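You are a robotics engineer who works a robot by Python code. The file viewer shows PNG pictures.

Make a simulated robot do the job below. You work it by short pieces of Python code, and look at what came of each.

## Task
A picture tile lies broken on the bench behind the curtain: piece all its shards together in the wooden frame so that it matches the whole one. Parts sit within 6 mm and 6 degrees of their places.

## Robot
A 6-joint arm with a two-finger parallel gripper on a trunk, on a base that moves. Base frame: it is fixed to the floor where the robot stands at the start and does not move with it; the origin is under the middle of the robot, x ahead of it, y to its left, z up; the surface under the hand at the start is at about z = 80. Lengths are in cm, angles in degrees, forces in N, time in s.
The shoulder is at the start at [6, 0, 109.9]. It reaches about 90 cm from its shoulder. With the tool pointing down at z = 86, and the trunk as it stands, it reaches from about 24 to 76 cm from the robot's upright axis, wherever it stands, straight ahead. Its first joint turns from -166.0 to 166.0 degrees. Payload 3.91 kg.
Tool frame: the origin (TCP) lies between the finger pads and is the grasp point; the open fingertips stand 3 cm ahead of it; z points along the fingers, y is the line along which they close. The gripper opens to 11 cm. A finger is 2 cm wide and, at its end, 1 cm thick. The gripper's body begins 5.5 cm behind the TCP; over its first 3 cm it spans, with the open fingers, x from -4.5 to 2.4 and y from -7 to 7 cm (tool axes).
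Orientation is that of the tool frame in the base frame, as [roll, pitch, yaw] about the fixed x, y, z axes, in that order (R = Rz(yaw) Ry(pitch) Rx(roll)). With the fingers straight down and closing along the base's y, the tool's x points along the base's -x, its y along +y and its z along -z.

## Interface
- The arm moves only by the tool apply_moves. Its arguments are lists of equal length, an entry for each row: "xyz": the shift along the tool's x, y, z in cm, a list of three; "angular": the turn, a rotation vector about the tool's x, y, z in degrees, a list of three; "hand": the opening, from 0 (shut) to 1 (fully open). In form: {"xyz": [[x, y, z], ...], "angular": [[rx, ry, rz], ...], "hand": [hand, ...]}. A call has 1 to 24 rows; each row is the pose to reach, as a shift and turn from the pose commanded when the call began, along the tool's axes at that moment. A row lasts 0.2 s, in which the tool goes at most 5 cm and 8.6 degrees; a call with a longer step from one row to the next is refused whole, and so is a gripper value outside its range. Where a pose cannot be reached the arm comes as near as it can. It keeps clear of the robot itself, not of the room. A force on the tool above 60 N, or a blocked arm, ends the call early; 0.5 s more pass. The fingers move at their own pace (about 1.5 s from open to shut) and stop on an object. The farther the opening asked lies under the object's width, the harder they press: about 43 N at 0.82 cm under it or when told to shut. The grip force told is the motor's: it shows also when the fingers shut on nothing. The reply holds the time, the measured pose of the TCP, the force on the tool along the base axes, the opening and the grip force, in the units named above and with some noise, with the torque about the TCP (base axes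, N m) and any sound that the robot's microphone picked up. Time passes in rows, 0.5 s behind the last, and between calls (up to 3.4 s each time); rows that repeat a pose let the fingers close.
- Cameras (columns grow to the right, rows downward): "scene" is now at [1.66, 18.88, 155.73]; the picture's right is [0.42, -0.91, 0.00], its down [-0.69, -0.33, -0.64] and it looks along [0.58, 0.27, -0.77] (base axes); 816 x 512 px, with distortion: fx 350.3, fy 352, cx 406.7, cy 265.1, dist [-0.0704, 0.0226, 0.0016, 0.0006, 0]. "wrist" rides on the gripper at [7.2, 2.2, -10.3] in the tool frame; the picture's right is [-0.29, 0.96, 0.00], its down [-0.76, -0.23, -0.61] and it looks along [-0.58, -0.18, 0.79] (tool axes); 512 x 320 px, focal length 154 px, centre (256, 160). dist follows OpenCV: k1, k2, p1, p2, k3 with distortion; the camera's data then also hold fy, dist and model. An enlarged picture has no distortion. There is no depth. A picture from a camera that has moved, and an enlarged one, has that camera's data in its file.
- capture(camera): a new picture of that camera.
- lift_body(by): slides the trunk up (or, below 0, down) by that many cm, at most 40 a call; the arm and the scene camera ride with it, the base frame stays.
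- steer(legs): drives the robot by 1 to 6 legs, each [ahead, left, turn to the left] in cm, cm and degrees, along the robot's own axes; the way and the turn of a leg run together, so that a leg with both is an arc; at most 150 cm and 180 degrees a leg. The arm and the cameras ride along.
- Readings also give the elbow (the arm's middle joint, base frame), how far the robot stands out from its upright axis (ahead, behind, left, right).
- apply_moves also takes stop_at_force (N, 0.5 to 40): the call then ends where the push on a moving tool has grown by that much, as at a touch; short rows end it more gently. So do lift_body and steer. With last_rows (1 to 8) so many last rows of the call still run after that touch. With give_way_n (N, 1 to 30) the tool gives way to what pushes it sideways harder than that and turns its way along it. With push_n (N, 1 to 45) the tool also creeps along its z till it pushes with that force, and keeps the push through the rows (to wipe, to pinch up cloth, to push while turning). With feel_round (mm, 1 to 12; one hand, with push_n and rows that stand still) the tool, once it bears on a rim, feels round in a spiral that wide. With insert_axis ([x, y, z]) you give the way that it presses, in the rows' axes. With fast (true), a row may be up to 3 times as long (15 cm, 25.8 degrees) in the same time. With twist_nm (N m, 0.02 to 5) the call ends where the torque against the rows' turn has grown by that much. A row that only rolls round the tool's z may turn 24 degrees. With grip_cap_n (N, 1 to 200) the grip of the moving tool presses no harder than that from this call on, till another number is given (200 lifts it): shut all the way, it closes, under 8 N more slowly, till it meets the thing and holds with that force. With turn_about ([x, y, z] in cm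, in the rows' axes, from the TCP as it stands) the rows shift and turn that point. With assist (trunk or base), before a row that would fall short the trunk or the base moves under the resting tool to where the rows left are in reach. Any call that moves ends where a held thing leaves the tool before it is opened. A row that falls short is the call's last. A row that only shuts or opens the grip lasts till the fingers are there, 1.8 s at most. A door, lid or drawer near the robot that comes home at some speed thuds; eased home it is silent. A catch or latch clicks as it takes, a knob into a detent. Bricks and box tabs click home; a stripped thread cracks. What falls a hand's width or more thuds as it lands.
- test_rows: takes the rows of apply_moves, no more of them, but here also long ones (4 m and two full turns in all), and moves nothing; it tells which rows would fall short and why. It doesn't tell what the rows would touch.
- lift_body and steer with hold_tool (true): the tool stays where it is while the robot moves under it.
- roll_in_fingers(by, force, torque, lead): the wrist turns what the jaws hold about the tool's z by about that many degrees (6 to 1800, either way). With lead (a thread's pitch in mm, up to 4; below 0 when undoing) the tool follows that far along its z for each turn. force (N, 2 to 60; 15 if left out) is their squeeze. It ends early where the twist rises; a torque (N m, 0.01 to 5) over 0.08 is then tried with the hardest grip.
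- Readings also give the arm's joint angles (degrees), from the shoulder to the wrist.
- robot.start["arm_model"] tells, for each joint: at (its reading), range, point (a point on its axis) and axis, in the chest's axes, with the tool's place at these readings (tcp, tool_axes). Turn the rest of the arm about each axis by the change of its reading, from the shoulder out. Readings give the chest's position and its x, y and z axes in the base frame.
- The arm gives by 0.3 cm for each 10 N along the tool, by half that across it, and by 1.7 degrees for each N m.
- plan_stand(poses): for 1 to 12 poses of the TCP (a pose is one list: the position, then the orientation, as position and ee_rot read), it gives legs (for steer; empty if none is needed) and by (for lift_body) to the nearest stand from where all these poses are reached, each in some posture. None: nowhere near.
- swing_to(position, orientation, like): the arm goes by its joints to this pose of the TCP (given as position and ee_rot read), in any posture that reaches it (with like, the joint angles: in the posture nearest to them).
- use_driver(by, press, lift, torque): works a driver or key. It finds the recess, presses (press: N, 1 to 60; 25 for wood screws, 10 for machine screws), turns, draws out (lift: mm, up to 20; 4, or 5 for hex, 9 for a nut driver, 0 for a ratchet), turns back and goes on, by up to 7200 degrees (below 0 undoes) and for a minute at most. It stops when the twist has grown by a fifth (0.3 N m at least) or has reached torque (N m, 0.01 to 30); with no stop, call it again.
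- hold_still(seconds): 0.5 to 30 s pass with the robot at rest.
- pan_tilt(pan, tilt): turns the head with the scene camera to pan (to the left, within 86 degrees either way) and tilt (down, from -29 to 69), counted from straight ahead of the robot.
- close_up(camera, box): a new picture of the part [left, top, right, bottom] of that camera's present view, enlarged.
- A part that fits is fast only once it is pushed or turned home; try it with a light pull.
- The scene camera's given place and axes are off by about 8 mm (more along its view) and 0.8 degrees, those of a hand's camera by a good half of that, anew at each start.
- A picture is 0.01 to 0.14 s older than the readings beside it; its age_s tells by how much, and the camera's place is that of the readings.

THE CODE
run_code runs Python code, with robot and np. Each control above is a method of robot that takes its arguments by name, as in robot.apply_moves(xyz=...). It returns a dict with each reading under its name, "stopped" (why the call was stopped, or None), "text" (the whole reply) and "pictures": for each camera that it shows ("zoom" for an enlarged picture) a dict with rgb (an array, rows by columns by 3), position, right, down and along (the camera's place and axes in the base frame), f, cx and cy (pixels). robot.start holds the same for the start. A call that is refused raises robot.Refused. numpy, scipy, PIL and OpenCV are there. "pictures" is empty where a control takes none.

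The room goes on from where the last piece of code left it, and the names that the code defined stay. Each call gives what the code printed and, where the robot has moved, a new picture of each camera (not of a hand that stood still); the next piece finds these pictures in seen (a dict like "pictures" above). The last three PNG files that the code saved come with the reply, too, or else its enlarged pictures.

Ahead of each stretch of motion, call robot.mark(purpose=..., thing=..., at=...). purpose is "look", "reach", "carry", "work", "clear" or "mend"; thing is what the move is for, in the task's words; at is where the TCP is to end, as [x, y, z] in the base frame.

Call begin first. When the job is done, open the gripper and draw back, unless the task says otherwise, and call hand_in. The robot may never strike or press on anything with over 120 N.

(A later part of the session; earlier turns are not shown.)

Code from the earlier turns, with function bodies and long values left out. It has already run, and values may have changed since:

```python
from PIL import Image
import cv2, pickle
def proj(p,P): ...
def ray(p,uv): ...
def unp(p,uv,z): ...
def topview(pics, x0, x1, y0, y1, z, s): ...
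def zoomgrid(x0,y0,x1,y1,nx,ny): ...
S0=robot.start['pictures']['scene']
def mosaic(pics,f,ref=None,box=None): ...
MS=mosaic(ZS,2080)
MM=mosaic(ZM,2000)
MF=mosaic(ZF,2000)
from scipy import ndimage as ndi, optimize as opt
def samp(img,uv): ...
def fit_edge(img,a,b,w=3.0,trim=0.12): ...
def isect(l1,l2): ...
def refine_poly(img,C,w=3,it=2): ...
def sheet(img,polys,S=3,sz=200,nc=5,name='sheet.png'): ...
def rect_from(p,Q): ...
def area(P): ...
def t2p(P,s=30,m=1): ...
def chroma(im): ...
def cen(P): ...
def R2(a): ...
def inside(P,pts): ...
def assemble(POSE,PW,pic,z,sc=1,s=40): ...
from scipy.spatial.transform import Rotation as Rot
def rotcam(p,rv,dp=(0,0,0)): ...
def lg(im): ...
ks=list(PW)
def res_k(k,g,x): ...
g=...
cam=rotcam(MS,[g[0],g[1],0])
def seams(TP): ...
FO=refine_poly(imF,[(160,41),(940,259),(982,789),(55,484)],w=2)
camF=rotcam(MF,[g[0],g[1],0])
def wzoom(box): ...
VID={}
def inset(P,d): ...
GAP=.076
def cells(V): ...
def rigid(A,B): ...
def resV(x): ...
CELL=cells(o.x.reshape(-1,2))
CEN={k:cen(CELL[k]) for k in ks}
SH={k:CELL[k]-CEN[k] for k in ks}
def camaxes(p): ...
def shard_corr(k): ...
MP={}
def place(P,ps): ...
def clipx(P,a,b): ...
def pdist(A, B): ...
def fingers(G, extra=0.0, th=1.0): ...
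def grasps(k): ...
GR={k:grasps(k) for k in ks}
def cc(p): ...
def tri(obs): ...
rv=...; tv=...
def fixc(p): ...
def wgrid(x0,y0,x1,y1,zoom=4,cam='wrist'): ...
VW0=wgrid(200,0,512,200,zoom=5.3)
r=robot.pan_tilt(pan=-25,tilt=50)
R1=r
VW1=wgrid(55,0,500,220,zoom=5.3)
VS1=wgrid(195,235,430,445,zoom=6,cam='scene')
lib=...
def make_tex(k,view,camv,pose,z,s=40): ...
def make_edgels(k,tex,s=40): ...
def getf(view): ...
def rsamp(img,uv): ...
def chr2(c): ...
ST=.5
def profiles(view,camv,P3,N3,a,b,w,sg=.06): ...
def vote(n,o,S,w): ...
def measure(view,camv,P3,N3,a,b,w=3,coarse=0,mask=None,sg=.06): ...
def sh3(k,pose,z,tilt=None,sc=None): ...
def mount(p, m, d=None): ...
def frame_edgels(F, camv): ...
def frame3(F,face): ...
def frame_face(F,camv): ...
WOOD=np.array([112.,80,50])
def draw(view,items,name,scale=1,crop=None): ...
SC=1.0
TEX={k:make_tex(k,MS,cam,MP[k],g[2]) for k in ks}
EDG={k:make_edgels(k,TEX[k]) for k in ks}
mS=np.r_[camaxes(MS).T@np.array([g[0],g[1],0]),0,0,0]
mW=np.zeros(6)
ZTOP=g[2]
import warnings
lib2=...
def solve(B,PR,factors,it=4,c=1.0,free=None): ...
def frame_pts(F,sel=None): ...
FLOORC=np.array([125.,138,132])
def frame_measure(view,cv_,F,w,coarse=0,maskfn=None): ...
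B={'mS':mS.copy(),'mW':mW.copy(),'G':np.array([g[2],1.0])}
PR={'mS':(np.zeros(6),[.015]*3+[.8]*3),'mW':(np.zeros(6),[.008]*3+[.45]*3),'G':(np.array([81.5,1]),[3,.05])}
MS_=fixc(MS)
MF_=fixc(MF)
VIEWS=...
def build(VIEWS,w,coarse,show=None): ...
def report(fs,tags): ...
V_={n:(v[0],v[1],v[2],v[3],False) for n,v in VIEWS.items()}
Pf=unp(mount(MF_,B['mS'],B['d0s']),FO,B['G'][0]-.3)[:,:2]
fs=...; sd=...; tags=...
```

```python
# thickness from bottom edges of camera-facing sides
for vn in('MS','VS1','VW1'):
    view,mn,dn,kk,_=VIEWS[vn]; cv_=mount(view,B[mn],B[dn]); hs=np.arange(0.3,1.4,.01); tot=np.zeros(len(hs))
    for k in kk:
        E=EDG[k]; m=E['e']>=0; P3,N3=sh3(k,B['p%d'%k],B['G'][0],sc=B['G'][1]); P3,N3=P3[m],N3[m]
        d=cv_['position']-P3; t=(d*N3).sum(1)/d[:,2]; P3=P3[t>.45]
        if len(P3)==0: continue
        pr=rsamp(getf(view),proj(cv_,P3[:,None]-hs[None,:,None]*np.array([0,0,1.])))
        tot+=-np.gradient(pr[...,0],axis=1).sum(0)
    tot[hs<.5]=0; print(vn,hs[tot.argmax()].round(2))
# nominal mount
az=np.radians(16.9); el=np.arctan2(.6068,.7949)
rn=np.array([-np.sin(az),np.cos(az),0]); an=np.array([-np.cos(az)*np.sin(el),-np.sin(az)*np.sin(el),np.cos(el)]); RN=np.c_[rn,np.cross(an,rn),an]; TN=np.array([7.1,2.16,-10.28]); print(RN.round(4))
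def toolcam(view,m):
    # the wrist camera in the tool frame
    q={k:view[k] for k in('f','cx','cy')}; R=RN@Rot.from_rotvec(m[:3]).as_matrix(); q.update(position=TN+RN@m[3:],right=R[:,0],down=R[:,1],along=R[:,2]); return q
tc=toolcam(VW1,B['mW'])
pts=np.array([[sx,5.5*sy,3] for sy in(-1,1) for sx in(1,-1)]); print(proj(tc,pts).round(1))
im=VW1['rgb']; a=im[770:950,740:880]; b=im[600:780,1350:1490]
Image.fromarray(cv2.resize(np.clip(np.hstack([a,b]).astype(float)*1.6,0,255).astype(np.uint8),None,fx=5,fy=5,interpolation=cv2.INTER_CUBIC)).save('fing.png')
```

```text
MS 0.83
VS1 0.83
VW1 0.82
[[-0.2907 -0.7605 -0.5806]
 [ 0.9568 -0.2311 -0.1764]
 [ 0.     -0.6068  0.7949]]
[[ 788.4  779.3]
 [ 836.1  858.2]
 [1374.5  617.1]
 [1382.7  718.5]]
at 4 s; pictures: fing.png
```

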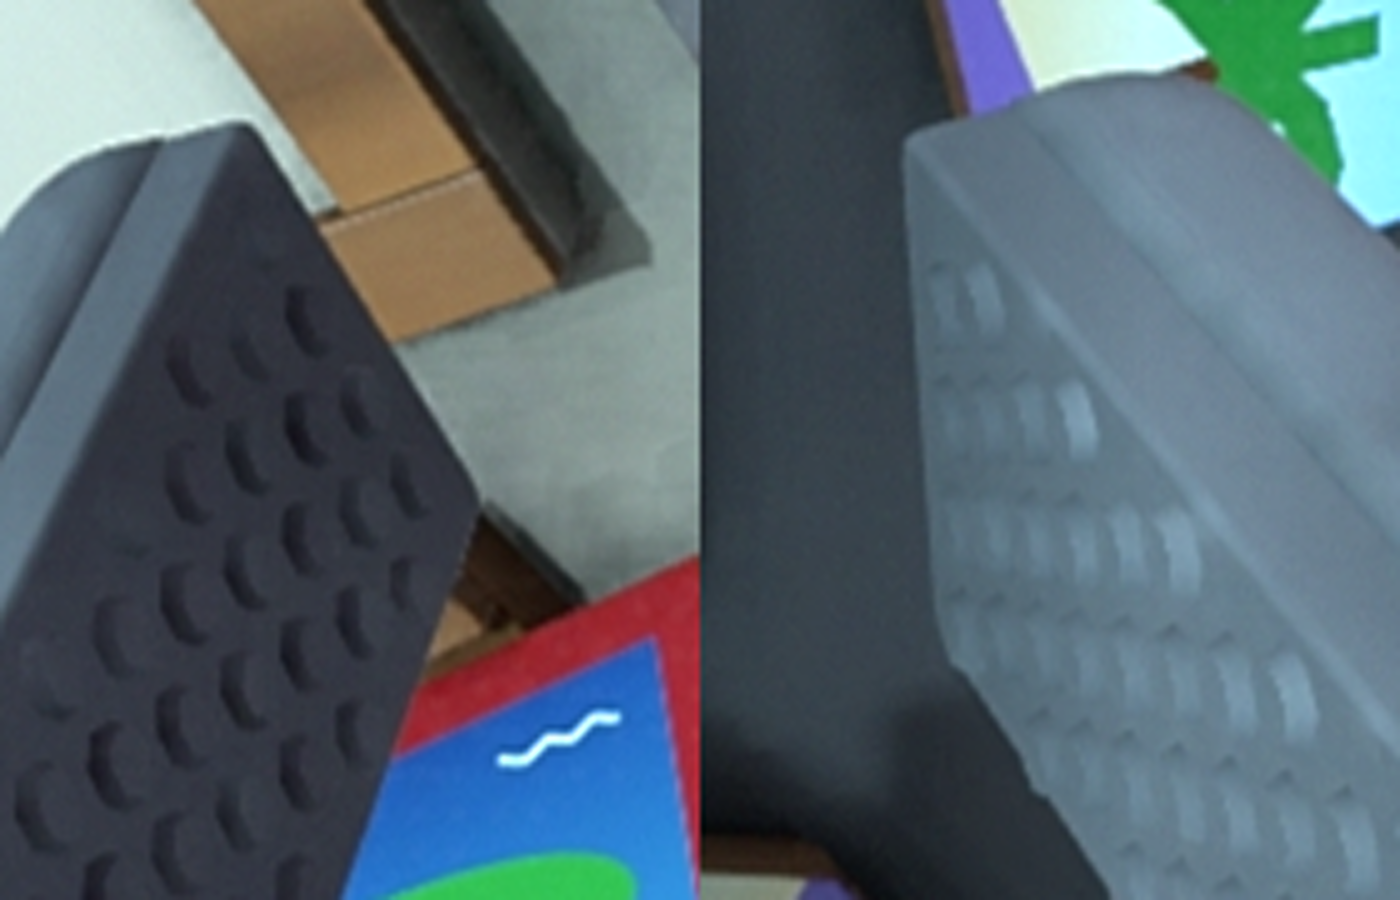

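```python
tipobs=np.array([[788.6,793.2],[836.6,869.6],[1390.6,627.4],[1397.6,726.4]])-.4
hdW={k:VW1[k] for k in('f','cx','cy')}
B['pad']=np.array([1.0,5.5]); PR['pad']=(B['pad'].copy(),[.05,.01])
def ftip(m,pad): return (proj(toolcam(hdW,m),np.array([[sx*pad[0],pad[1]*sy,3] for sy in(-1,1) for sx in(1,-1)]))-tipobs).ravel()
TIPF=(['mW','pad'],ftip,1.5)
fs,tags=build(VIEWS,3,0); solve(B,PR,fs+[(TIPF[0],lambda m,p:ftip(m,p)/20,600)],it=4,c=.7); sd=solve(B,PR,fs+[TIPF],it=4,c=.7); report(fs,tags); print(ftip(B['mW'],B['pad']).round(2))
for n in('mS','mW','G','F','pad','d0s','d1s','d0w','d1w'): print(n,B[n].round(4),sd[n].round(4))
print({k:np.r_[B['p%d'%k][:2].round(1),np.degrees(B['p%d'%k][2]).round()].tolist() for k in ks})
c0=mount(VW0,B['mW'],B['d0w']); c1=mount(VW1,B['mW'],B['d1w']); s0=mount(S0,B['mS'],B['d0s']); s1=mount(VS1,B['mS'],B['d1s'])
print('tray',tri([(c1,(950,424)),(c0,(1455,122))]),tri([(c1,(738,540)),(c0,(1075,275))]),tri([(c1,(912,808)),(c0,(1028,646))]))
c_=mount(fixc(MM),B['mS'],B['d0s']); MODEL3=(camaxes(c_)@(cv2.Rodrigues(rv)[0]@np.array([[-15,10,0],[15,10,0],[15,-10,0],[-15,-10,0]]).T+tv)).T+c_['position']; print(MODEL3.round(1))
print(tri([(c1,(880,884)),(c0,(897,745))]))
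```

```text
{('MS', False): (5342, 0.09), ('MF', True): (689, 0.24), ('VS1', False): (5321, 0.12), ('VW0', False): (716, 0.17), ('VW0', True): (523, 0.24), ('VW1', False): (4060, 0.15), ('VW1', True): (447, 0.23)}
[ 0.43 -0.3  -0.54  0.01 -0.05 -0.03  0.01  0.34]
mS [-0.0019  0.0084 -0.008  -1.2481 -0.2057  1.2441] [0.0008 0.0012 0.0013 0.1119 0.0882 0.1519]
mW [-0.0014  0.0041  0.0036 -0.3175 -0.4927  0.0424] [0.0009 0.0011 0.0011 0.0196 0.016  0.0352]
G [81.0481  0.9983] [0.1184 0.0025]
F [55.2002  1.6733 -1.485  81.4219 30.1335 20.1413 33.6687 23.6416  0.4255] [0.0737 0.0712 0.0015 0.1146 0.0728 0.05   0.0814 0.0579 0.0106]
pad [0.9613 5.5014] [0.0091 0.0099]
d0s [-0.0001  0.0004 -0.0001 -0.0328 -0.0275  0.02  ] [0.0008 0.0008 0.0007 0.0646 0.0637 0.0602]
d1s [-0.0003 -0.0003  0.0001  0.0561 -0.0003 -0.0282] [0.0008 0.0008 0.0007 0.0633 0.0653 0.0602]
d0w [-0.0001  0.      0.0012 -0.0254 -0.0123  0.0012] [0.0007 0.0008 0.0007 0.065  0.0786 0.0582]
d1w [ 0.0001 -0.0001 -0.0009  0.0023  0.0396  0.0073] [0.0007 0.0008 0.0007 0.061  0.0709 0.0582]
{1: [68.4, 81.0, -127.0], 2: [69.5, 73.0, 9.0], 3: [71.5, 64.3, -18.0], 4: [72.7, 55.9, -158.0], 5: [74.1, 47.4, 122.0], 6: [57.9, 79.9, 2.0], 7: [59.7, 70.8, 143.0], 8: [60.9, 62.7, -11.0], 9: [62.3, 54.1, -3.0], 10: [64.2, 45.7, -3.0], 11: [48.0, 77.8, -150.0], 12: [49.7, 69.6, -85.0], 13: [51.1, 60.2, 15.0], 14: [52.5, 52.3, -16.0], 15: [53.2, 43.6, -99.0], 16: [37.9, 75.5, -84.0], 17: [39.8, 67.7, 97.0], 18: [40.7, 59.0, 75.0], 19: [42.3, 50.8, -62.0], 20: [44.1, 42.1, 100.0]}
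tray (array([47.35, 33.29, 82.95]), [array([0.04, 0.14]), array([ 0.11, -0.29])]) (array([48.8 , 22.21, 82.35]), [array([-0.05, -0.15]), array([-0.03,  0.21])]) (array([64.83, 23.82, 82.45]), [array([0.01, 0.04]), array([-0.01, -0.07])])
[[ 79.5  21.5  98.8]
 [ 86.   -7.8  98.8]
 [ 76.2 -10.   81.4]
 [ 69.7  19.3  81.5]]
(array([70.09, 19.14, 81.25]), [array([-0.  , -0.06]), array([0.01, 0.06])])
at 4 s; pictures: none, as the robot has not moved
```

```python
from scipy.optimize import linprog
import time, random
# mat rim (inner foot) from the first head view
sM=mount(MS_,B['mS'],B['d0s'])
MAT=unp(sM,np.array([(468,57),(1255,205),(1043,905),(42,655)]),81.0)[:,:2]; print(MAT.round(1))
MP={k:B['p%d'%k].copy() for k in ks}; F=B['F'].copy()
# adjacency with shared edges
ADJ=[];WALL=[]
EV={}
for k in ks:
    n=len(CELL[k])
    for i in range(n): EV[VID[k,i],VID[k,(i+1)%n]]=(k,i)
for (a,b),(k,i) in EV.items():
    p,q=CELL[k][i],CELL[k][(i+1)%len(CELL[k])]; t=(q-p)/np.linalg.norm(q-p); n=np.array([t[1],-t[0]])
    if (b,a) in EV:
        if k<EV[b,a][0]: ADJ.append((k,EV[b,a][0],n,p,q))
    else: WALL.append((k,n,p,q))
print(len(ADJ),len(WALL))
WG=.085; GMIN=.025
def layoutLP(order,cap=.22):
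    pos={k:i for i,k in enumerate(order)}; N=20*5+1; A=[];b=[]
    D=lambda k:slice(5*(k-1),5*(k-1)+2); E=lambda k:slice(5*(k-1)+2,5*(k-1)+4); C=lambda k:5*(k-1)+4
    for i,j,n,p,q in ADJ:
        if pos[i]>pos[j]: i,j,n=j,i,-n
        r=np.zeros(N); r[D(i)]=n; r[D(j)]=-n; A.append(r); b.append(GAP-GMIN)
        r=np.zeros(N); r[D(i)]=n; r[E(j)]=-n; r[C(j)]=1; A.append(r); b.append(GAP)
    for k,n,p,q in WALL:
        r=np.zeros(N); r[D(k)]=n; A.append(r); b.append(WG-GMIN)
        r=np.zeros(N); r[E(k)]=n; r[C(k)]=1; A.append(r); b.append(WG)
    for k in ks: r=np.zeros(N); r[-1]=1; r[C(k)]=-1; A.append(r); b.append(0)
    c=np.zeros(N); c[-1]=-6; c[4:-1:5]=-1
    bd=[(-.25,.25)]*2+[(-.7,.7)]*2+[(0,cap)]
    o=linprog(c,A_ub=np.array(A),b_ub=b,bounds=bd*20+[(0,cap)],method='highs'); return o.x[:-1].reshape(20,5),o.x[-1],-o.fun
for k in ks:
    for G in GR[k]:
        Fm=[place(Fg,MP[k]) for Fg in fingers(G,0,1.0)]
        G['rooms']={j:min(pdist(Fg,place(SH[j],MP[j])) for Fg in Fm) for j in ks if j!=k}
        G['rim']=min(inside(MAT,Fg).min() for Fg in Fm)
        G['under']={j for Fg in fingers(G,0,1.4) for j in ks if j!=k and pdist(Fg+CEN[k],CELL[j])<.25}
        q=G['score'] if G['typ']=='vertex' else (.3-.03*G['al']-.3*abs(G['s']))
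        G['q']=q
def best_grasp(k,placed):
    best=None
    for G in GR[k]:
        room=min([G['rim']]+[v for j,v in G['rooms'].items() if j not in placed])
        c=(1.0 if G['under']&placed else 0)+2.5*max(0,.3-G['q'])+(5 if room<.8 else 0)
        if best is None or c<best[0]: best=(c,G,room)
    return best
Aonly=[1,6,3]; Bonly=[10,14,16,8,15]
def ocost(order):
    i2=order.index(2)
    if any(order.index(k)>i2 for k in Aonly) or any(order.index(k)<i2 for k in Bonly): return 1e9
    c=0; pl=set()
    for k in order: c+=best_grasp(k,pl)[0]; pl.add(k)
    return c-20*layoutLP(order)[2]
t0=time.time()
o0=[9,1,12,17,6,5,4,11,18,3,7,20,2,10,14,16,19,8,13,15]; x,cm,f=layoutLP(o0); print(cm,f,ocost(o0),[ (k,round(x[k-1,4],2)) for k in o0])
def anneal(o,T,tmax,seed):
    rnd=random.Random(seed); c=ocost(o); best=(c,o); t0=time.time()
    while time.time()-t0<tmax:
        n=list(o); i=rnd.randrange(20); j=min(19,max(0,i+rnd.choice([-6,-4,-3,-2,-1,1,2,3,4,6]))); n.insert(j,n.pop(i)); cn=ocost(n); Tt=T*(1-(time.time()-t0)/tmax)+.02
        if cn<c or rnd.random()<np.exp((c-cn)/Tt): o,c=n,cn
        if c<best[0]: best=(c,o)
    return best
res=[anneal(o0,.5,15,s_) for s_ in range(3)]
for c,o in res:
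    x,cm,f=layoutLP(o); pl=set(); dr=[]
    for k in o:
        G=best_grasp(k,pl)[1]; dr.append((k,round(float(x[k-1,4]),2),'D' if G['under']&pl else '',round(float(G['q']),2))); pl.add(k)
    print(round(c,2),round(cm,3),dr)
```

```text
[[72.8 86.7]
 [80.7 42.9]
 [38.9 35.8]
 [31.2 79.8]]
43 18
0.15137107694224247 5.013139269704611 -80.55483835044892 [(9, np.float64(0.22)), (1, np.float64(0.22)), (12, np.float64(0.22)), (17, np.float64(0.22)), (6, np.float64(0.22)), (5, np.float64(0.22)), (4, np.float64(0.22)), (11, np.float64(0.21)), (18, np.float64(0.22)), (3, np.float64(0.22)), (7, np.float64(0.15)), (20, np.float64(0.22)), (2, np.float64(0.22)), (10, np.float64(0.15)), (14, np.float64(0.22)), (16, np.float64(0.18)), (19, np.float64(0.22)), (8, np.float64(0.22)), (13, np.float64(0.15)), (15, np.float64(0.19))]
-92.46 0.185 [(17, 0.22, '', 0.28), (11, 0.22, '', 0.05), (12, 0.22, '', -0.0), (9, 0.22, '', 0.06), (1, 0.22, 'D', 0.14), (6, 0.22, 'D', -0.02), (4, 0.22, 'D', 0.4), (5, 0.22, 'D', 0.4), (18, 0.22, '', 0.02), (20, 0.22, '', 0.17), (7, 0.2, 'D', 0.4), (3, 0.22, 'D', 0.4), (2, 0.22, '', 0.28), (13, 0.22, '', 0.4), (16, 0.22, '', -0.01), (15, 0.22, '', 0.4), (19, 0.19, 'D', 0.37), (8, 0.19, 'D', 0.37), (10, 0.19, '', 0.02), (14, 0.19, 'D', 0.37)]
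-92.85 0.187 [(9, 0.22, '', 0.06), (17, 0.22, '', 0.28), (12, 0.22, '', -0.0), (1, 0.22, 'D', 0.14), (11, 0.22, '', 0.05), (4, 0.22, 'D', 0.4), (6, 0.22, 'D', -0.02), (5, 0.22, 'D', 0.4), (20, 0.22, '', 0.17), (18, 0.22, '', 0.02), (7, 0.2, 'D', 0.4), (3, 0.22, 'D', 0.4), (2, 0.22, '', 0.28), (10, 0.19, '', 0.02), (16, 0.22, '', -0.01), (14, 0.22, 'D', 0.37), (19, 0.22, 'D', 0.37), (13, 0.22, 'D', 0.4), (15, 0.22, '', 0.4), (8, 0.19, 'D', 0.37)]
-92.85 0.187 [(9, 0.22, '', 0.06), (17, 0.22, '', 0.28), (11, 0.22, '', 0.05), (12, 0.22, '', -0.0), (1, 0.22, 'D', 0.14), (6, 0.22, 'D', -0.02), (4, 0.22, 'D', 0.4), (5, 0.22, 'D', 0.4), (18, 0.22, '', 0.02), (20, 0.22, '', 0.17), (7, 0.2, 'D', 0.4), (3, 0.22, 'D', 0.4), (2, 0.22, '', 0.28), (10, 0.19, '', 0.02), (16, 0.22, '', -0.01), (14, 0.22, 'D', 0.37), (19, 0.22, 'D', 0.37), (13, 0.22, 'D', 0.4), (15, 0.22, '', 0.4), (8, 0.19, 'D', 0.37)]
at 4 s; pictures: none, as the robot has not moved
```

```python
for k in ks:
    for G in GR[k]:
        G['q']=(min(G['m'],.4)-.15*abs(G['s'])) if G['typ']=='vertex' else (.3-.05*G['al']-.3*abs(G['s']))
res=[anneal([9,17,12,1,11,4,6,5,20,18,7,3,2,10,16,14,19,13,15,8],.4,12,s_) for s_ in range(4)]
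for c,o in res:
    x,cm,f=layoutLP(o); pl=set(); dr=[]
    for k in o:
        G=best_grasp(k,pl)[1]; dr.append('%d:%.2f%s e%d%s q%.2f'%(k,x[k-1,4],'D' if G['under']&pl else '',G['e'],G['typ'][0],G['q'])); pl.add(k)
    print(round(c,2),round(cm,3),' | '.join(dr))
```

```text
-93.96 0.187 9:0.22 e1v q0.15 | 17:0.22 e2s q0.26 | 12:0.22 e3v q0.20 | 1:0.22D e5v q0.27 | 11:0.22 e4v q0.18 | 4:0.22D e1v q0.32 | 6:0.22D e0v q0.19 | 5:0.22D e0v q0.40 | 20:0.22 e3v q0.29 | 18:0.22D e2v q0.33 | 7:0.20D e1v q0.40 | 3:0.22D e2v q0.34 | 2:0.22 e0v q0.29 | 10:0.19 e2s q-0.17 | 16:0.22D e2v q0.27 | 14:0.22D e1v q0.38 | 19:0.22D e2v q0.34 | 13:0.22D e2v q0.40 | 15:0.22 e2v q0.40 | 8:0.19D e1v q0.39
-93.96 0.187 9:0.22 e1v q0.15 | 17:0.22 e2s q0.26 | 12:0.22 e3v q0.20 | 1:0.22D e5v q0.27 | 11:0.22 e4v q0.18 | 4:0.22D e1v q0.32 | 6:0.22D e0v q0.19 | 5:0.22D e0v q0.40 | 20:0.22 e3v q0.29 | 18:0.22D e2v q0.33 | 7:0.20D e1v q0.40 | 3:0.22D e2v q0.34 | 2:0.22 e0v q0.29 | 10:0.19 e2s q-0.17 | 16:0.22D e2v q0.27 | 14:0.22D e1v q0.38 | 19:0.22D e2v q0.34 | 13:0.22D e2v q0.40 | 15:0.22 e2v q0.40 | 8:0.19D e1v q0.39
-93.96 0.187 9:0.22 e1v q0.15 | 17:0.22 e2s q0.26 | 12:0.22 e3v q0.20 | 1:0.22D e5v q0.27 | 11:0.22 e4v q0.18 | 4:0.22D e1v q0.32 | 6:0.22D e0v q0.19 | 5:0.22D e0v q0.40 | 20:0.22 e3v q0.29 | 18:0.22D e2v q0.33 | 7:0.20D e1v q0.40 | 3:0.22D e2v q0.34 | 2:0.22 e0v q0.29 | 10:0.19 e2s q-0.17 | 16:0.22D e2v q0.27 | 14:0.22D e1v q0.38 | 19:0.22D e2v q0.34 | 13:0.22D e2v q0.40 | 15:0.22 e2v q0.40 | 8:0.19D e1v q0.39
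-93.96 0.187 9:0.22 e1v q0.15 | 17:0.22 e2s q0.26 | 12:0.22 e3v q0.20 | 1:0.22D e5v q0.27 | 11:0.22 e4v q0.18 | 4:0.22D e1v q0.32 | 6:0.22D e0v q0.19 | 5:0.22D e0v q0.40 | 20:0.22 e3v q0.29 | 18:0.22D e2v q0.33 | 7:0.20D e1v q0.40 | 3:0.22D e2v q0.34 | 2:0.22 e0v q0.29 | 10:0.19 e2s q-0.17 | 16:0.22D e2v q0.27 | 14:0.22D e1v q0.38 | 19:0.22D e2v q0.34 | 13:0.22D e2v q0.40 | 15:0.22 e2v q0.40 | 8:0.19D e1v q0.39
at 4 s; pictures: none, as the robot has not moved
```

```python
ORDER=[9,17,12,1,11,4,6,5,20,18,7,3,2,10,16,14,19,13,15,8]
LAY=layoutLP(ORDER)[0]
def wrap(a): return (a+np.pi)%(2*np.pi)-np.pi
def tgt_pose(k,d=(0,0),F_=None):
    F_=B['F'] if F_ is None else F_; return np.r_[place(CEN[k]*B['G'][1]+np.array(d),F_[:3]),F_[2]]
def gpoint(G): return R2(G['phi'])@np.array([G['s'],(G['y0']+G['y1'])/2])
def tool_for(G,flip,ps): return place(gpoint(G),ps), wrap(ps[2]+G['phi']+flip*np.pi)
SHA=np.array([10.05,46.02]); SHB=np.array([10.8,31.])
def q6(xy,psi,sh): return wrap(np.pi-psi+np.arctan2(*(xy-sh)[::-1]))
def bear(xy,sh): return np.arctan2(*(xy-sh)[::-1])
def dpsi(a,b): return -(q6(*b)-q6(*a))+bear(b[0],b[2])-bear(a[0],a[2])
states=[(0,(np.array([49.9,37.9]),np.pi,SHA),[])]; pl=set()
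for k in ORDER:
    i=ORDER.index(k); i2=ORDER.index(2); s0_=SHA if i<=i2 else SHB; s1_=SHA if i<i2 else SHB; new=[]
    for G in GR[k]:
        room=min([G['rim']]+[v for j,v in G['rooms'].items() if j not in pl])
        if room<.9 or G['q']<.14: continue
        for fl in(0,1):
            a=tool_for(G,fl,MP[k])+(s0_,); b=tool_for(G,fl,tgt_pose(k))+(s1_,)
            if max(abs(q6(*a)),abs(q6(*b)))>np.radians(150): continue
            if max(np.linalg.norm(a[0]-s0_),np.linalg.norm(b[0]-s1_))>68.6: continue
            c=(1.0 if G['under']&pl else 0)+3*max(0,.35-G['q'])+max(abs(dpsi(a,b)),1.6)*.5+(3 if abs(dpsi(a,b))>np.radians(184) else 0)
            best=min(((s[0]+c+max(abs(dpsi(s[1],a)),1.6)*.5+(3 if abs(dpsi(s[1],a))>np.radians(175) else 0),j) for j,s in enumerate(states)))
            s=states[best[1]]; new.append((best[0],b,s[2]+[(k,G,fl,room,bool(G['under']&pl),np.degrees([dpsi(s[1],a),dpsi(a,b),q6(*a),q6(*b)]).round(),np.linalg.norm(a[0]-s0_),np.linalg.norm(b[0]-s1_))]))
    states=new; pl.add(k)
    if not new: print('none for',k);break
PLAN={}
for k,G,fl,room,dr,an,ra,rb in min(states,key=lambda s:s[0])[2]:
    PLAN[k]=dict(G=G,flip=fl,drop=dr,room=room)
    print(k,'e%d %s s %.2f w %.2f flip %d room %.2f'%(G['e'],G['typ'],G['s'],G['y1']-G['y0'],fl,room),'D' if dr else '-',an,'r %.1f %.1f'%(ra,rb),LAY[k-1].round(2))
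```

```text
9 e1 vertex s -1.50 w 6.17 flip 1 room 1.44 - [  9. -82.   1.  44.] r 51.4 59.1 [-0.06 -0.16  0.7  -0.7   0.22]
17 e3 vertex s 1.00 w 5.53 flip 0 room 2.15 - [  -9.  178.  121. -138.] r 36.9 50.7 [-0.06 -0.06  0.7   0.7   0.22]
12 e3 vertex s -1.35 w 5.44 flip 0 room 1.69 - [-90.  -0.  25. -42.] r 47.2 53.4 [-0.06 -0.1   0.7   0.7   0.22]
1 e5 vertex s 0.85 w 5.68 flip 0 room 1.15 D [  33.   42.   -7. -116.] r 67.2 57.3 [-0.06 -0.11  0.7  -0.16  0.22]
11 e4 vertex s 1.35 w 4.73 flip 0 room 1.82 - [ -50.   65.   10. -143.] r 48.2 55.3 [-0.11 -0.06  0.7   0.7   0.22]
4 e2 vertex s 0.00 w 6.18 flip 1 room 1.15 D [ -93.   73.    7. -118.] r 63.4 56.1 [-0.11 -0.09  0.37  0.15  0.22]
6 e0 vertex s -1.40 w 7.40 flip 0 room 1.79 D [ 25. -87. -64. -48.] r 59.8 65.4 [-0.14  0.06  0.7  -0.58  0.22]
5 e0 vertex s 0.00 w 6.87 flip 1 room 1.21 D [-124.  153.  112.  -82.] r 64.2 61.4 [-0.15  0.08  0.7   0.24  0.22]
20 e3 vertex s 0.75 w 6.08 flip 0 room 1.74 - [-122.  174.   74. -145.] r 33.7 60.1 [-0.16 -0.06  0.7   0.7   0.22]
18 e0 vertex s 1.30 w 5.85 flip 0 room 1.34 D [ -20. -160.  -54.   46.] r 32.6 67.1 [-0.2   0.06  0.7  -0.7   0.22]
7 e1 vertex s 0.00 w 6.24 flip 1 room 2.25 D [  21.  132.   90. -113.] r 56.0 60.1 [-0.17 -0.06  0.7   0.38  0.2 ]
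3 e0 vertex s 0.65 w 5.58 flip 0 room 1.99 D [ -1. -67. -51. -44.] r 63.6 65.0 [-0.21 -0.09  0.7  -0.34  0.22]
2 e0 vertex s 0.75 w 6.61 flip 0 room 1.11 - [ 99. -94. -76. -42.] r 65.4 66.1 [ 0.06  0.02 -0.7  -0.7   0.22]
10 e4 vertex s 1.35 w 5.49 flip 0 room 1.68 D [ -8. -82.  19.  53.] r 54.0 61.5 [-0.25  0.06 -0.05 -0.1   0.19]
16 e1 vertex s 1.35 w 5.79 flip 1 room 1.02 D [ 91.  -1.  52. -45.] r 53.3 64.3 [ 0.06  0.07 -0.7  -0.7   0.22]
14 e3 vertex s -0.40 w 6.00 flip 1 room 3.06 D [ 80. -69. -58. -53.] r 46.3 58.9 [-0.25  0.11 -0.1  -0.7   0.22]
19 e4 vertex s -0.10 w 6.33 flip 1 room 1.25 D [  82.  -23.  -65. -114.] r 36.7 54.1 [-0.22 -0.03  0.19 -0.2   0.22]
13 e2 vertex s 0.00 w 6.27 flip 1 room 6.13 D [ -60. -100.   22.   41.] r 50.0 53.3 [-0.21 -0.06  0.7   0.14  0.22]
15 e2 vertex s 0.00 w 6.17 flip 0 room 3.03 - [20. 14. 81.  3.] r 43.6 57.6 [ 0.06 -0.06 -0.13  0.7   0.22]
8 e1 vertex s -0.10 w 6.95 flip 1 room 11.22 D [-60. -74. 143. 141.] r 59.6 59.5 [-0.25 -0.1  -0.1  -0.    0.19]
at 4 s; pictures: none, as the robot has not moved
```

```python
lib3=r'''
def Rtool(psi): return np.array([[np.cos(psi),np.sin(psi),0],[np.sin(psi),-np.cos(psi),0],[0,0,-1.]])
def yaw(R): return np.arctan2(R[1,0],R[0,0])
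def tool_of(cv_):
    m=B['mW']; R=camaxes(cv_)@(RN@Rot.from_rotvec(m[:3]).as_matrix()).T; u,_,vt=np.linalg.svd(R); R=u@vt
    return cv_['position']-R@(TN+RN@m[3:]),R
def cam_of(p,R,view):
    m=B['mW']; Rc=R@RN@Rot.from_rotvec(m[:3]).as_matrix(); q={k:view[k] for k in('f','cx','cy')}
    q.update(position=p+R@(TN+RN@m[3:]),right=Rc[:,0],down=Rc[:,1],along=Rc[:,2]); return q
ST_={}   # dead-reckoned commanded pose: p, psi, hand
LOG=[]
def brief(r):
    s='t %.1f p %s rot %s F %s w %.2f g %.1f q %s'%(r['time_s'],r['position'],r['ee_rot'],r['contact_force'],r['gripper_width'],r['grasp_force'],r['joint angles'])
    known=('time_s','position','ee_rot','contact_force','wrist_torque','gripper_width','grasp_force','joint angles','elbow','trunk travel','robot x','stands out','chest ','head pan')
    extra=[l for l in r['text'].split('\n') if not l.startswith(known)]
    print(s,'STOPPED '+str(r['stopped']) if r['stopped'] else '',extra or '')
def rows_of(P,PS,HD):
    R=Rtool(ST_['psi'])
    return dict(xyz=[(R.T@(np.array(p)-ST_['p'])).round(4).tolist() for p in P],angular=[[0,0,round(float(-np.degrees(a-ST_['psi'])),4)] for a in PS],hand=[float(np.clip(h/11,0,1)) for h in HD])
def go(P,PS,HD,**kw):
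    for i in range(0,len(P),24):
        p,a,h=P[i:i+24],PS[i:i+24],HD[i:i+24]
        r=robot.apply_moves(**rows_of(p,a,h),**kw); ST_.update(p=np.array(p[-1],float),psi=float(a[-1]),hand=float(h[-1]),r=r); LOG.append((dict(ST_),kw)); brief(r)
        if r['stopped']: break
    return r
TRAY=np.array([[46,20.5],[66.5,22],[65.5,35.5],[45,34]])
def curve(p1,dps,h0,h1,hand=None,hand_from=.15):
    p0=ST_['p']; p1=np.array(p1,float); t=np.linspace(0,1,600)[:,None]; up=np.array([0,0,1.])
    C=(1-t)**3*p0+3*t*(1-t)**2*(p0+h0*up)+3*t*t*(1-t)*(p1+h1*up)+t**3*p1; sm=(3*t*t-2*t**3)[:,0]; A=ST_['psi']+dps*sm
    ds=np.maximum(np.linalg.norm(np.diff(C,axis=0),axis=1)/4.8,abs(np.diff(A))/np.radians(8.5)); S=np.r_[0,np.cumsum(ds)]; L=S[-1]
    for head,tail in(([.3,.65],[.7,.4,.18]),([.35,.75],[.6,.25]),([.45],[.4]),([],[.5]),([],[])):
        n=max(0,int(np.ceil(L-sum(head)-sum(tail)))); st=np.array(head+[1.]*n+tail)
        if len(st)<=24: break
    u=np.cumsum(st)/st.sum()*L; P=np.stack([np.interp(u,S,C[:,i]) for i in range(3)],1); PS=np.interp(u,S,A)
    hand=ST_['hand'] if hand is None else hand
    HD=[ST_['hand'] if (x<hand_from*L or i==0) else hand for i,x in enumerate(u)]
    low=min([c[2] for c in C if inside(TRAY,c[:2])>-4.5],default=99)-3.45
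    return P,PS,HD,low
def shoulder(): 
    r=ST_['r']; return np.array(r['chest position'][:2])+5.95*np.array(r['chest axes'][0][:2])
def turn_to(xy,psi,sh=None):
    sh=shoulder() if sh is None else sh
    return dpsi((ST_['p'][:2],ST_['psi'],sh),(np.array(xy),psi,sh))
def hull_mask(cv_,P3,pts):
    h=cv2.convexHull(proj(cv_,pts).astype(np.float32))[:,0].astype(float); return inside(h,proj(cv_,P3))>-7
def grip_mask(cv_,P3,w):
    p,R=tool_of(cv_); m=np.zeros(len(P3),bool)
    for sg in(-1,1):
        for (z0,z1,th) in((3,.3,1.05),(.9,-4.5,1.9),(-4,-5.5,2.6)):
            m|=hull_mask(cv_,P3,np.array([[x,sg*(w/2+y),z] for x in(-1.02,1.02) for y in(0,th) for z in(z0,z1)])@R.T+p)
    m|=hull_mask(cv_,P3,np.array([[x,y,z] for x in(-4.5,2.4) for y in(-7,7) for z in(-5.5,-8.5)])@R.T+p)
    return ~m
def prism_mask(cv_,P3,poly,z0,z1,mg=.08):
    m=np.zeros(len(P3),bool); c=cv_['position']
    for z in np.linspace(z0,z1,5):
        t=(z-c[2])/(P3[:,2]-c[2]); q=c+(P3-c)*t[:,None]; m|=(inside(poly,q[:,:2])>-mg)&(t<.9995)
    return ~m
def shot(P3,zoom=6,mg=8,p=None,psi=None):
    c=cam_of(ST_['p'],Rtool(ST_['psi']),dict(f=154.3,cx=256,cy=160)); P3=P3[((P3-c['position'])@c['along'])>3]; uv=proj(c,P3)
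    uv=uv[(uv[:,0]>-20)&(uv[:,0]<532)&(uv[:,1]>-20)&(uv[:,1]<240)]
    lo,hi=uv.min(0)-mg,uv.max(0)+mg; v=wgrid(lo[0],lo[1],hi[0],min(hi[1],225),zoom=zoom); v['st']=dict(ST_); return v
def poly3(k,ps,z): return np.c_[place(SH[k]*B['G'][1],ps),np.full(len(SH[k]),z)]
ONMAT=set(ks); PLACED={}
def head(view): return {k:v for k,v in view.items() if k not in('rgb','imf','st')}
def mat_factors(view,dn,kk,w,coarse,items=None):
    cv_=mount(view,B['mW'],B[dn]); hd=head(view); fs=[]; wd=view['st']['r']['gripper_width']
    for k in kk:
        P3,N3=sh3(k,B['p%d'%k],B['G'][0],sc=B['G'][1]); uv=proj(cv_,P3); H,W=view['rgb'].shape[:2]
        m=grip_mask(cv_,P3,wd)&(uv[:,0]>0)&(uv[:,0]<W)&(uv[:,1]>0)&(uv[:,1]<H)&((P3-cv_['position'])@cv_['along']>3)
        if m.sum()<40: continue
        M=measure(view,cv_,P3[m],N3[m],EDG[k]['a'][m],EDG[k]['b'][m],w=w,coarse=coarse); ok=M['ok']
        if ok.sum()<30: continue
        def fn(m_,d,p,G,E=EDG[k]['p'][m][ok],q=M['q'][ok],n=M['n'][ok],hd=hd):
            return ((proj(mount(hd,m_,d),np.c_[place(E*G[1],p),np.full(len(E),G[0])])-q)*n).sum(1)
        fs.append((['mW',dn,'p%d'%k,'G'],fn,.1))
        if items is not None: items+=[(M['q'][ok],(255,255,0),0),(proj(cv_,poly3(k,B['p%d'%k],B['G'][0])),(255,0,0),1)]
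    return fs
def medres(fs): return round(float(np.median(abs(np.concatenate([f[1](*[B[n] for n in f[0]]) for f in fs])))),2)
KEEP=[]
def tilt_of(R): return np.degrees([R[0,2],R[1,2]]).round(2)
def look_mat(k,rad=14,name='look.png'):
    kk=[j for j in ONMAT if np.linalg.norm(B['p%d'%j][:2]-B['p%d'%k][:2])<rad]
    view=shot(np.vstack([poly3(j,B['p%d'%j],B['G'][0]) for j in kk]),zoom=5.3); dn='d%d'%len(B); B[dn]=np.zeros(6); PR[dn]=(np.zeros(6),[.0012]*3+[.09]*3)
    for w,co,c in((6,25,3),(4,4,1.5),(3,0,1)):
        items=[]; fs=mat_factors(view,dn,kk,w,co,items); solve(B,PR,fs,it=4,c=c,free=[dn])
    old=B['p%d'%k].copy(); fk=[f for f in fs if 'p%d'%k in f[0]]; solve(B,PR,fk,it=4,c=1,free=['p%d'%k]); ps=B['p%d'%k].copy(); rk=medres(fk); B['p%d'%k]=old
    KEEP.append((view,dn,fs)); p,R=tool_of(mount(view,B['mW'],B[dn]))
    print('mat look',k,'n',len(fs),'res',medres(fs),rk,'shard moved',(ps-old).round(3),'d',B[dn].round(4),'| tool - cmd',(p-ST_['p']).round(3),round(np.degrees(wrap(yaw(R)-ST_['psi'])),2),'tilt',tilt_of(R))
    if name: draw(view,items,name,scale=min(1,1300/view['rgb'].shape[1]))
    return p,R,ps
def pick_open(k):
    G=PLAN[k]['G']; return (G['y1']-G['y0'])*B['G'][1]+2*min(.5,max(.25,(PLAN[k]['room']-1)/2+.2))
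'''
exec(lib3)
p,R=tool_of(mount(VW1,B['mW'],B['d1w'])); print(p,np.degrees(yaw(R)),tilt_of(R))
ST_.update(p=p,psi=yaw(R),hand=11.,r=R1)
k=9; xy,psi=tool_for(PLAN[k]['G'],PLAN[k]['flip'],B['p9']); goal=np.r_[xy,B['G'][0]+3+2.0]
P,PS,HD,low=curve(goal,turn_to(xy,psi),-3,9,hand=pick_open(k),hand_from=0); print(len(P),low,P.round(1))
print(robot.test_rows(**rows_of(P,PS,HD))['text'])
robot.mark(purpose='reach',thing='shard with the palm top (top left corner)',at=goal.round(1).tolist())
r=go(P,PS,HD); pe,Re,ps=look_mat(9,rad=25)
```

```text
[ 49.87684567  37.8884579  110.84569362] 179.9543368775144 [-0.02 -0.03]
10 105.39770515677999 [[ 50.2  38.4 109.7]
 [ 51.3  40.  107.5]
 [ 53.1  42.7 104.5]
 [ 54.9  45.4 101.4]
 [ 56.7  48.1  98.3]
 [ 58.3  50.6  95. ]
 [ 59.8  52.7  91.4]
 [ 60.5  53.8  88.6]
 [ 60.8  54.2  86.8]
 [ 60.8  54.2  86. ]]
every row is in reach
t 7.4 p [60.75, 54.08, 86.07] rot [-179.9, 0.1, -171.4] F [0.1, 0.2, -0.3] w 7.00 g 0.1 q [-9.1, 57.3, 0.0, 76.4, -0.1, 46.2, 0.6]  ["joints allow a turn about the tool's z of: [170.0, -170.0]"]
mat look 9 n 8 res 0.28 0.17 shard moved [-0.002  0.001  0.   ] d [ 0.0007 -0.0001  0.0006 -0.0471 -0.0632 -0.0462] | tool - cmd [-0.149 -0.071  0.079] -0.0 tilt [ 0.09 -0.04]
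at 7 s; pictures: scene, wrist, look.png
```

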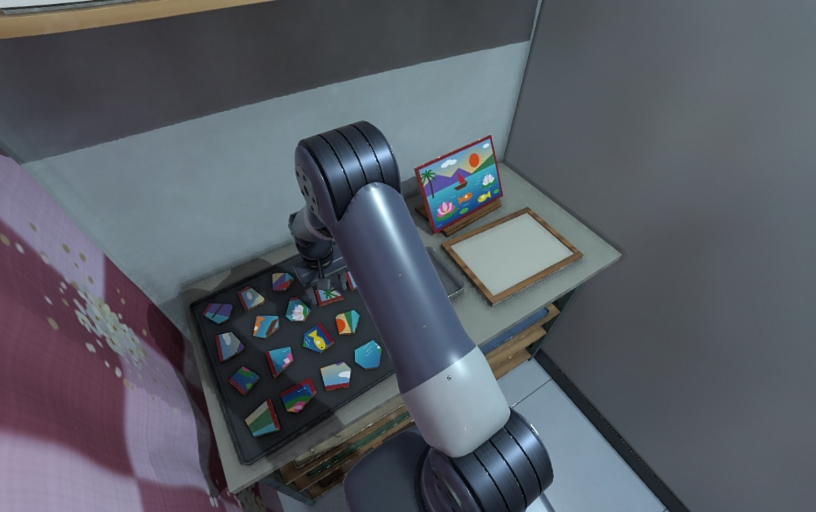

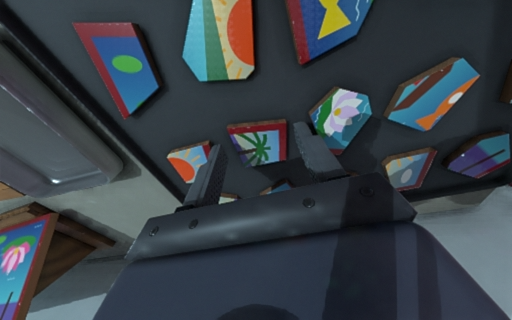

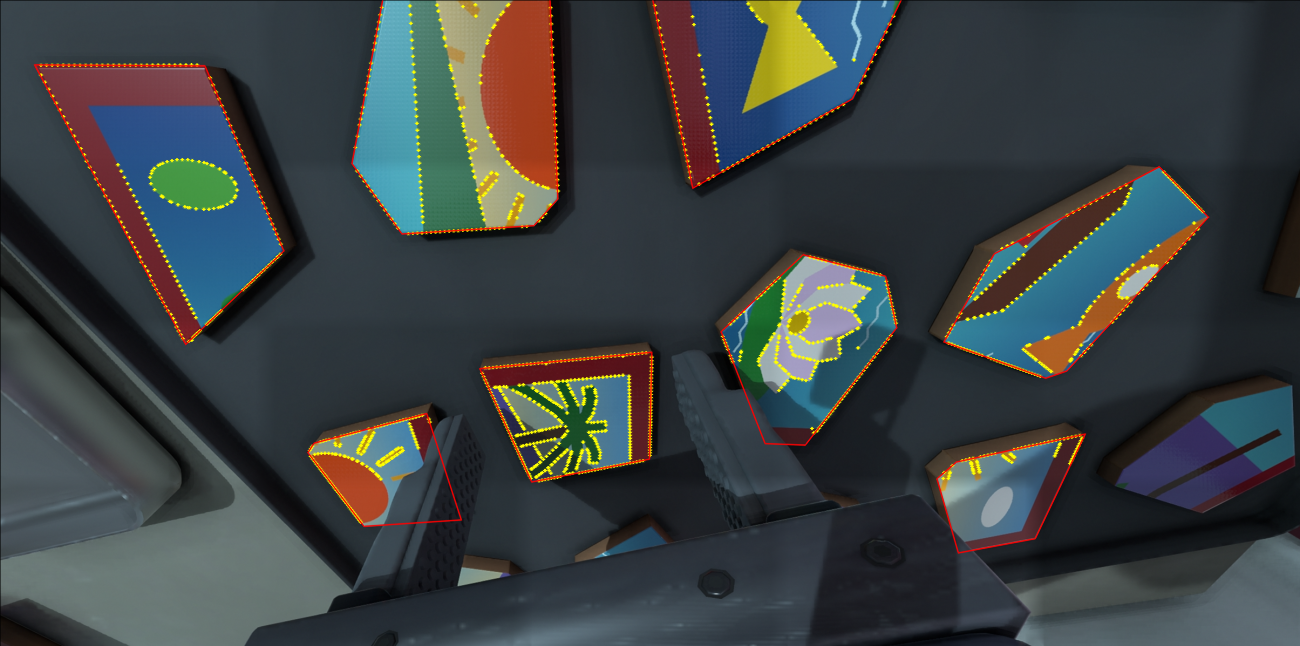

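```python
VS2=wgrid(436,200,588,310,zoom=6,cam='scene'); print(VS2['position'],camaxes(VS2).round(4).tolist())
VS2b=dict(VS2); 
for n in('position','right','down','along'): VS2b[n]=VS1[n]
B['d2s']=np.zeros(6); PR['d2s']=(np.zeros(6),[.001]*3+[.08]*3)
VIEWS['VS2']=(VS2b,'mS','d1s',[],True)
fs,tags=build(VIEWS,4,6); solve(B,PR,fs+[TIPF]+KEEP[0][2],it=3,c=1)
fs,tags=build(VIEWS,3,0,show={'VS2':1}); sd=solve(B,PR,fs+[TIPF]+KEEP[0][2],it=4,c=.7); report(fs,tags); print(ftip(B['mW'],B['pad']).round(2),medres(KEEP[0][2]))
BASEF=fs
for n in('mS','mW','G','F','pad','d0s','d1s','d0w','d1w',KEEP[0][1]): print(n,B[n].round(4),sd[n].round(4))
pe,Re=tool_of(mount(KEEP[0][0],B['mW'],B[KEEP[0][1]])); print(pe-ST_['p'],tilt_of(Re),pe[2]-3-B['G'][0])
```

```text
[  5.77  57.87 155.73] [[-0.4233, -0.6951, 0.5811], [-0.906, 0.324, -0.2723], [0.001, -0.6417, -0.7669]]
{('MS', False): (5343, 0.09), ('MF', True): (688, 0.23), ('VS1', False): (5319, 0.12), ('VW0', False): (716, 0.17), ('VW0', True): (523, 0.23), ('VW1', False): (4060, 0.15), ('VW1', True): (446, 0.2), ('VS2', True): (679, 0.09)}
[ 0.4  -0.27 -0.54  0.02 -0.05 -0.05  0.    0.3 ] 0.26
mS [-0.0017  0.0081 -0.0079 -1.2438 -0.2083  1.2298] [0.0008 0.0011 0.0012 0.0997 0.0784 0.1273]
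mW [-0.0017  0.0043  0.0037 -0.3196 -0.4976  0.0428] [0.0007 0.001  0.001  0.0173 0.0143 0.0351]
G [81.0423  0.9989] [0.081  0.0017]
F [55.2206  1.6709 -1.4851 81.4289 30.1419 20.1477 33.6708 23.6541  0.4205] [0.0634 0.0659 0.0013 0.0792 0.0516 0.035  0.0574 0.0411 0.0087]
pad [0.9613 5.5012] [0.009  0.0099]
d0s [-0.0003  0.0002 -0.0002 -0.0425 -0.0163  0.0252] [0.0007 0.0007 0.0007 0.0616 0.0617 0.0592]
d1s [ 0.     -0.0003  0.0002  0.0537 -0.0149 -0.0333] [0.0007 0.0007 0.0007 0.0615 0.0619 0.0593]
d0w [-0.0002  0.0001  0.001  -0.0179 -0.0061  0.0138] [0.0007 0.0007 0.0006 0.0639 0.0729 0.0521]
d1w [-0.0001 -0.0001 -0.001   0.0163  0.0629  0.0272] [0.0006 0.0007 0.0006 0.0487 0.0496 0.0501]
d29 [ 0.0005  0.      0.0004 -0.0119 -0.033  -0.0413] [0.0007 0.0009 0.0006 0.0594 0.0649 0.058 ]
[-0.11489372 -0.04288412  0.08285341] [ 0.09 -0.05] 2.0885835013638285
at 7 s; pictures: t_VS2.png
```

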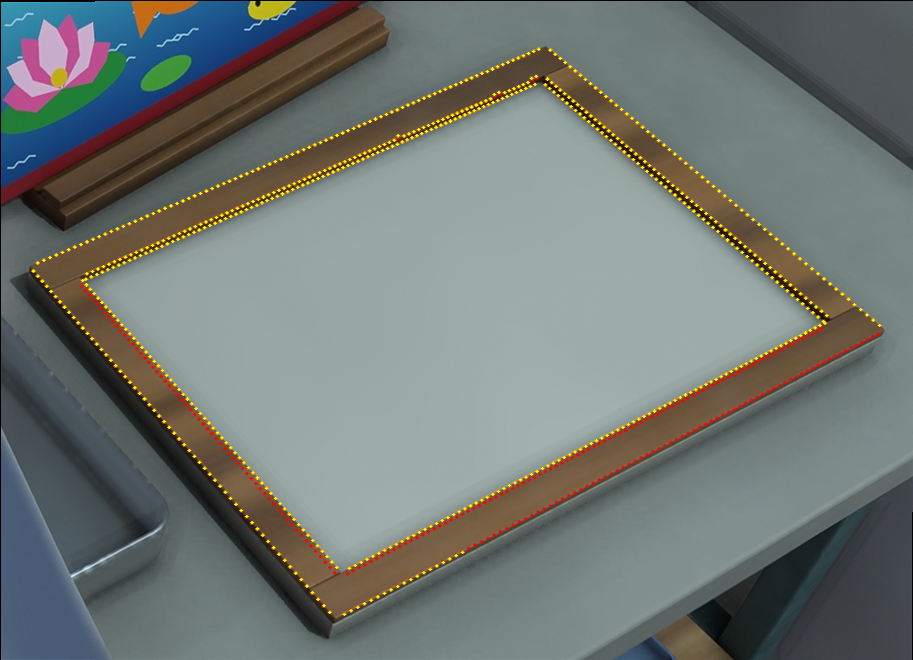

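```python
lib4=r'''
DEPTH=.39; THK=.82; GRIP=13
def grasp(k,pe,Re,ps,lift=1.4):
    G=PLAN[k]['G']; xy,psi=tool_for(G,PLAN[k]['flip'],ps); des=np.r_[xy,B['G'][0]+3-DEPTH]
    p1=ST_['p']+des-pe; a1=ST_['psi']+wrap(psi-yaw(Re)); h=ST_['hand']; up=np.array([0,0,1.]); dz=ST_['p'][2]-p1[2]
    P=[p1+up*min(.65,dz*.5),p1+up*.15,p1,p1,p1+up*.4*lift,p1+up*lift]
    r=go(P,[a1]*6,[h,h,h,0,0,0],grip_cap_n=GRIP); print('width expected %.2f'%((G['y1']-G['y0'])*B['G'][1]))
    # shard in the tool frame (top face), first guess
    R=Rtool(psi); Rs=np.eye(3); Rs[:2,:2]=R2(ps[2]); HELD.update(k=k,R0=R.T@Rs,t0=R.T@(np.r_[ps[:2],B['G'][0]]-des)); return r
HELD={}
def held_pose(x): return Rot.from_rotvec(x[:3]).as_matrix()@HELD['R0'],HELD['t0']+x[3:]
def held_fit(view,items=None):
    k=HELD['k']; E=EDG[k]; tc=toolcam(view,B['mW']); wd=view['st']['r']['gripper_width']
    Bh={'h':np.zeros(6)}; Ph={'h':(np.zeros(6),[.05,.05,.1,.5,.5,.3])}; P=np.c_[E['p']*B['G'][1],np.zeros(len(E['p']))]; N=np.c_[E['n'],np.zeros(len(P))]
    for w,co,c in((7,22,3),(5,4,1.5),(3,0,1),(3,0,.7)):
        R,t=held_pose(Bh['h'])
        # camera in the shard's frame
        cs=dict(tc); cs['position']=R.T@(tc['position']-t)
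        for n in('right','down','along'): cs[n]=R.T@tc[n]
        m=grip_mask(cs,P,wd+.1)
        M=measure(view,cs,P[m],N[m],E['a'][m],E['b'][m],w=w,coarse=co); ok=M['ok']
        def fn(x,Pm=P[m][ok],q=M['q'][ok],n=M['n'][ok]):
            R,t=held_pose(x); return ((proj(tc,Pm@R.T+t)-q)*n).sum(1)
        sd=solve(Bh,Ph,[(['h'],fn,.3)],it=4,c=c)
    R,t=held_pose(Bh['h']); r=fn(Bh['h'])
    print('held',k,'n %d/%d res %.2f'%(ok.sum(),m.sum(),np.median(abs(r))),'rot',np.degrees(Bh['h'][:3]).round(2),'shift',Bh['h'][3:].round(3),'sd',np.degrees(sd['h'][:3]).round(2),sd['h'][3:].round(3))
    if items is not None: items+=[(M['q'][ok],(0,255,0),0),(proj(tc,np.c_[SH[k]*B['G'][1],np.zeros(len(SH[k]))]@R.T+t),(255,0,255),1)]
    HELD.update(R=R,t=t); return R,t
def held_pts():
    R=Rtool(ST_['psi']); k=HELD['k']; return (np.c_[SH[k]*1.1,np.zeros(len(SH[k]))]@HELD['R0'].T+HELD['t0'])@R.T+ST_['p']
'''
exec(lib4)
robot.mark(purpose='reach',thing='shard with the palm top (top left corner)',at=np.r_[goal[:2],83.7].round(1).tolist())
r=grasp(9,pe,Re,B['p9'])
v=shot(held_pts()); items=[]; held_fit(v,items); draw(v,items,'look.png',scale=1.5)
```

```text
t 9.9 p [60.93, 54.11, 85.16] rot [-179.8, -0.4, -171.5] F [-0.7, 0.7, -1.0] w 6.09 g 12.2 q [-9.2, 58.8, 0.0, 75.5, -0.2, 45.9, 0.8]  ["joints allow a turn about the tool's z of: [170.0, -170.0]"]
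width expected 6.17
held 9 n 416/417 res 0.15 rot [-0.44  0.21 -0.36] shift [ 0.02 -0.02  0.01] sd [0.22 0.16 0.1 ] [0.012 0.004 0.017]
at 10 s; pictures: scene, wrist, look.png
```

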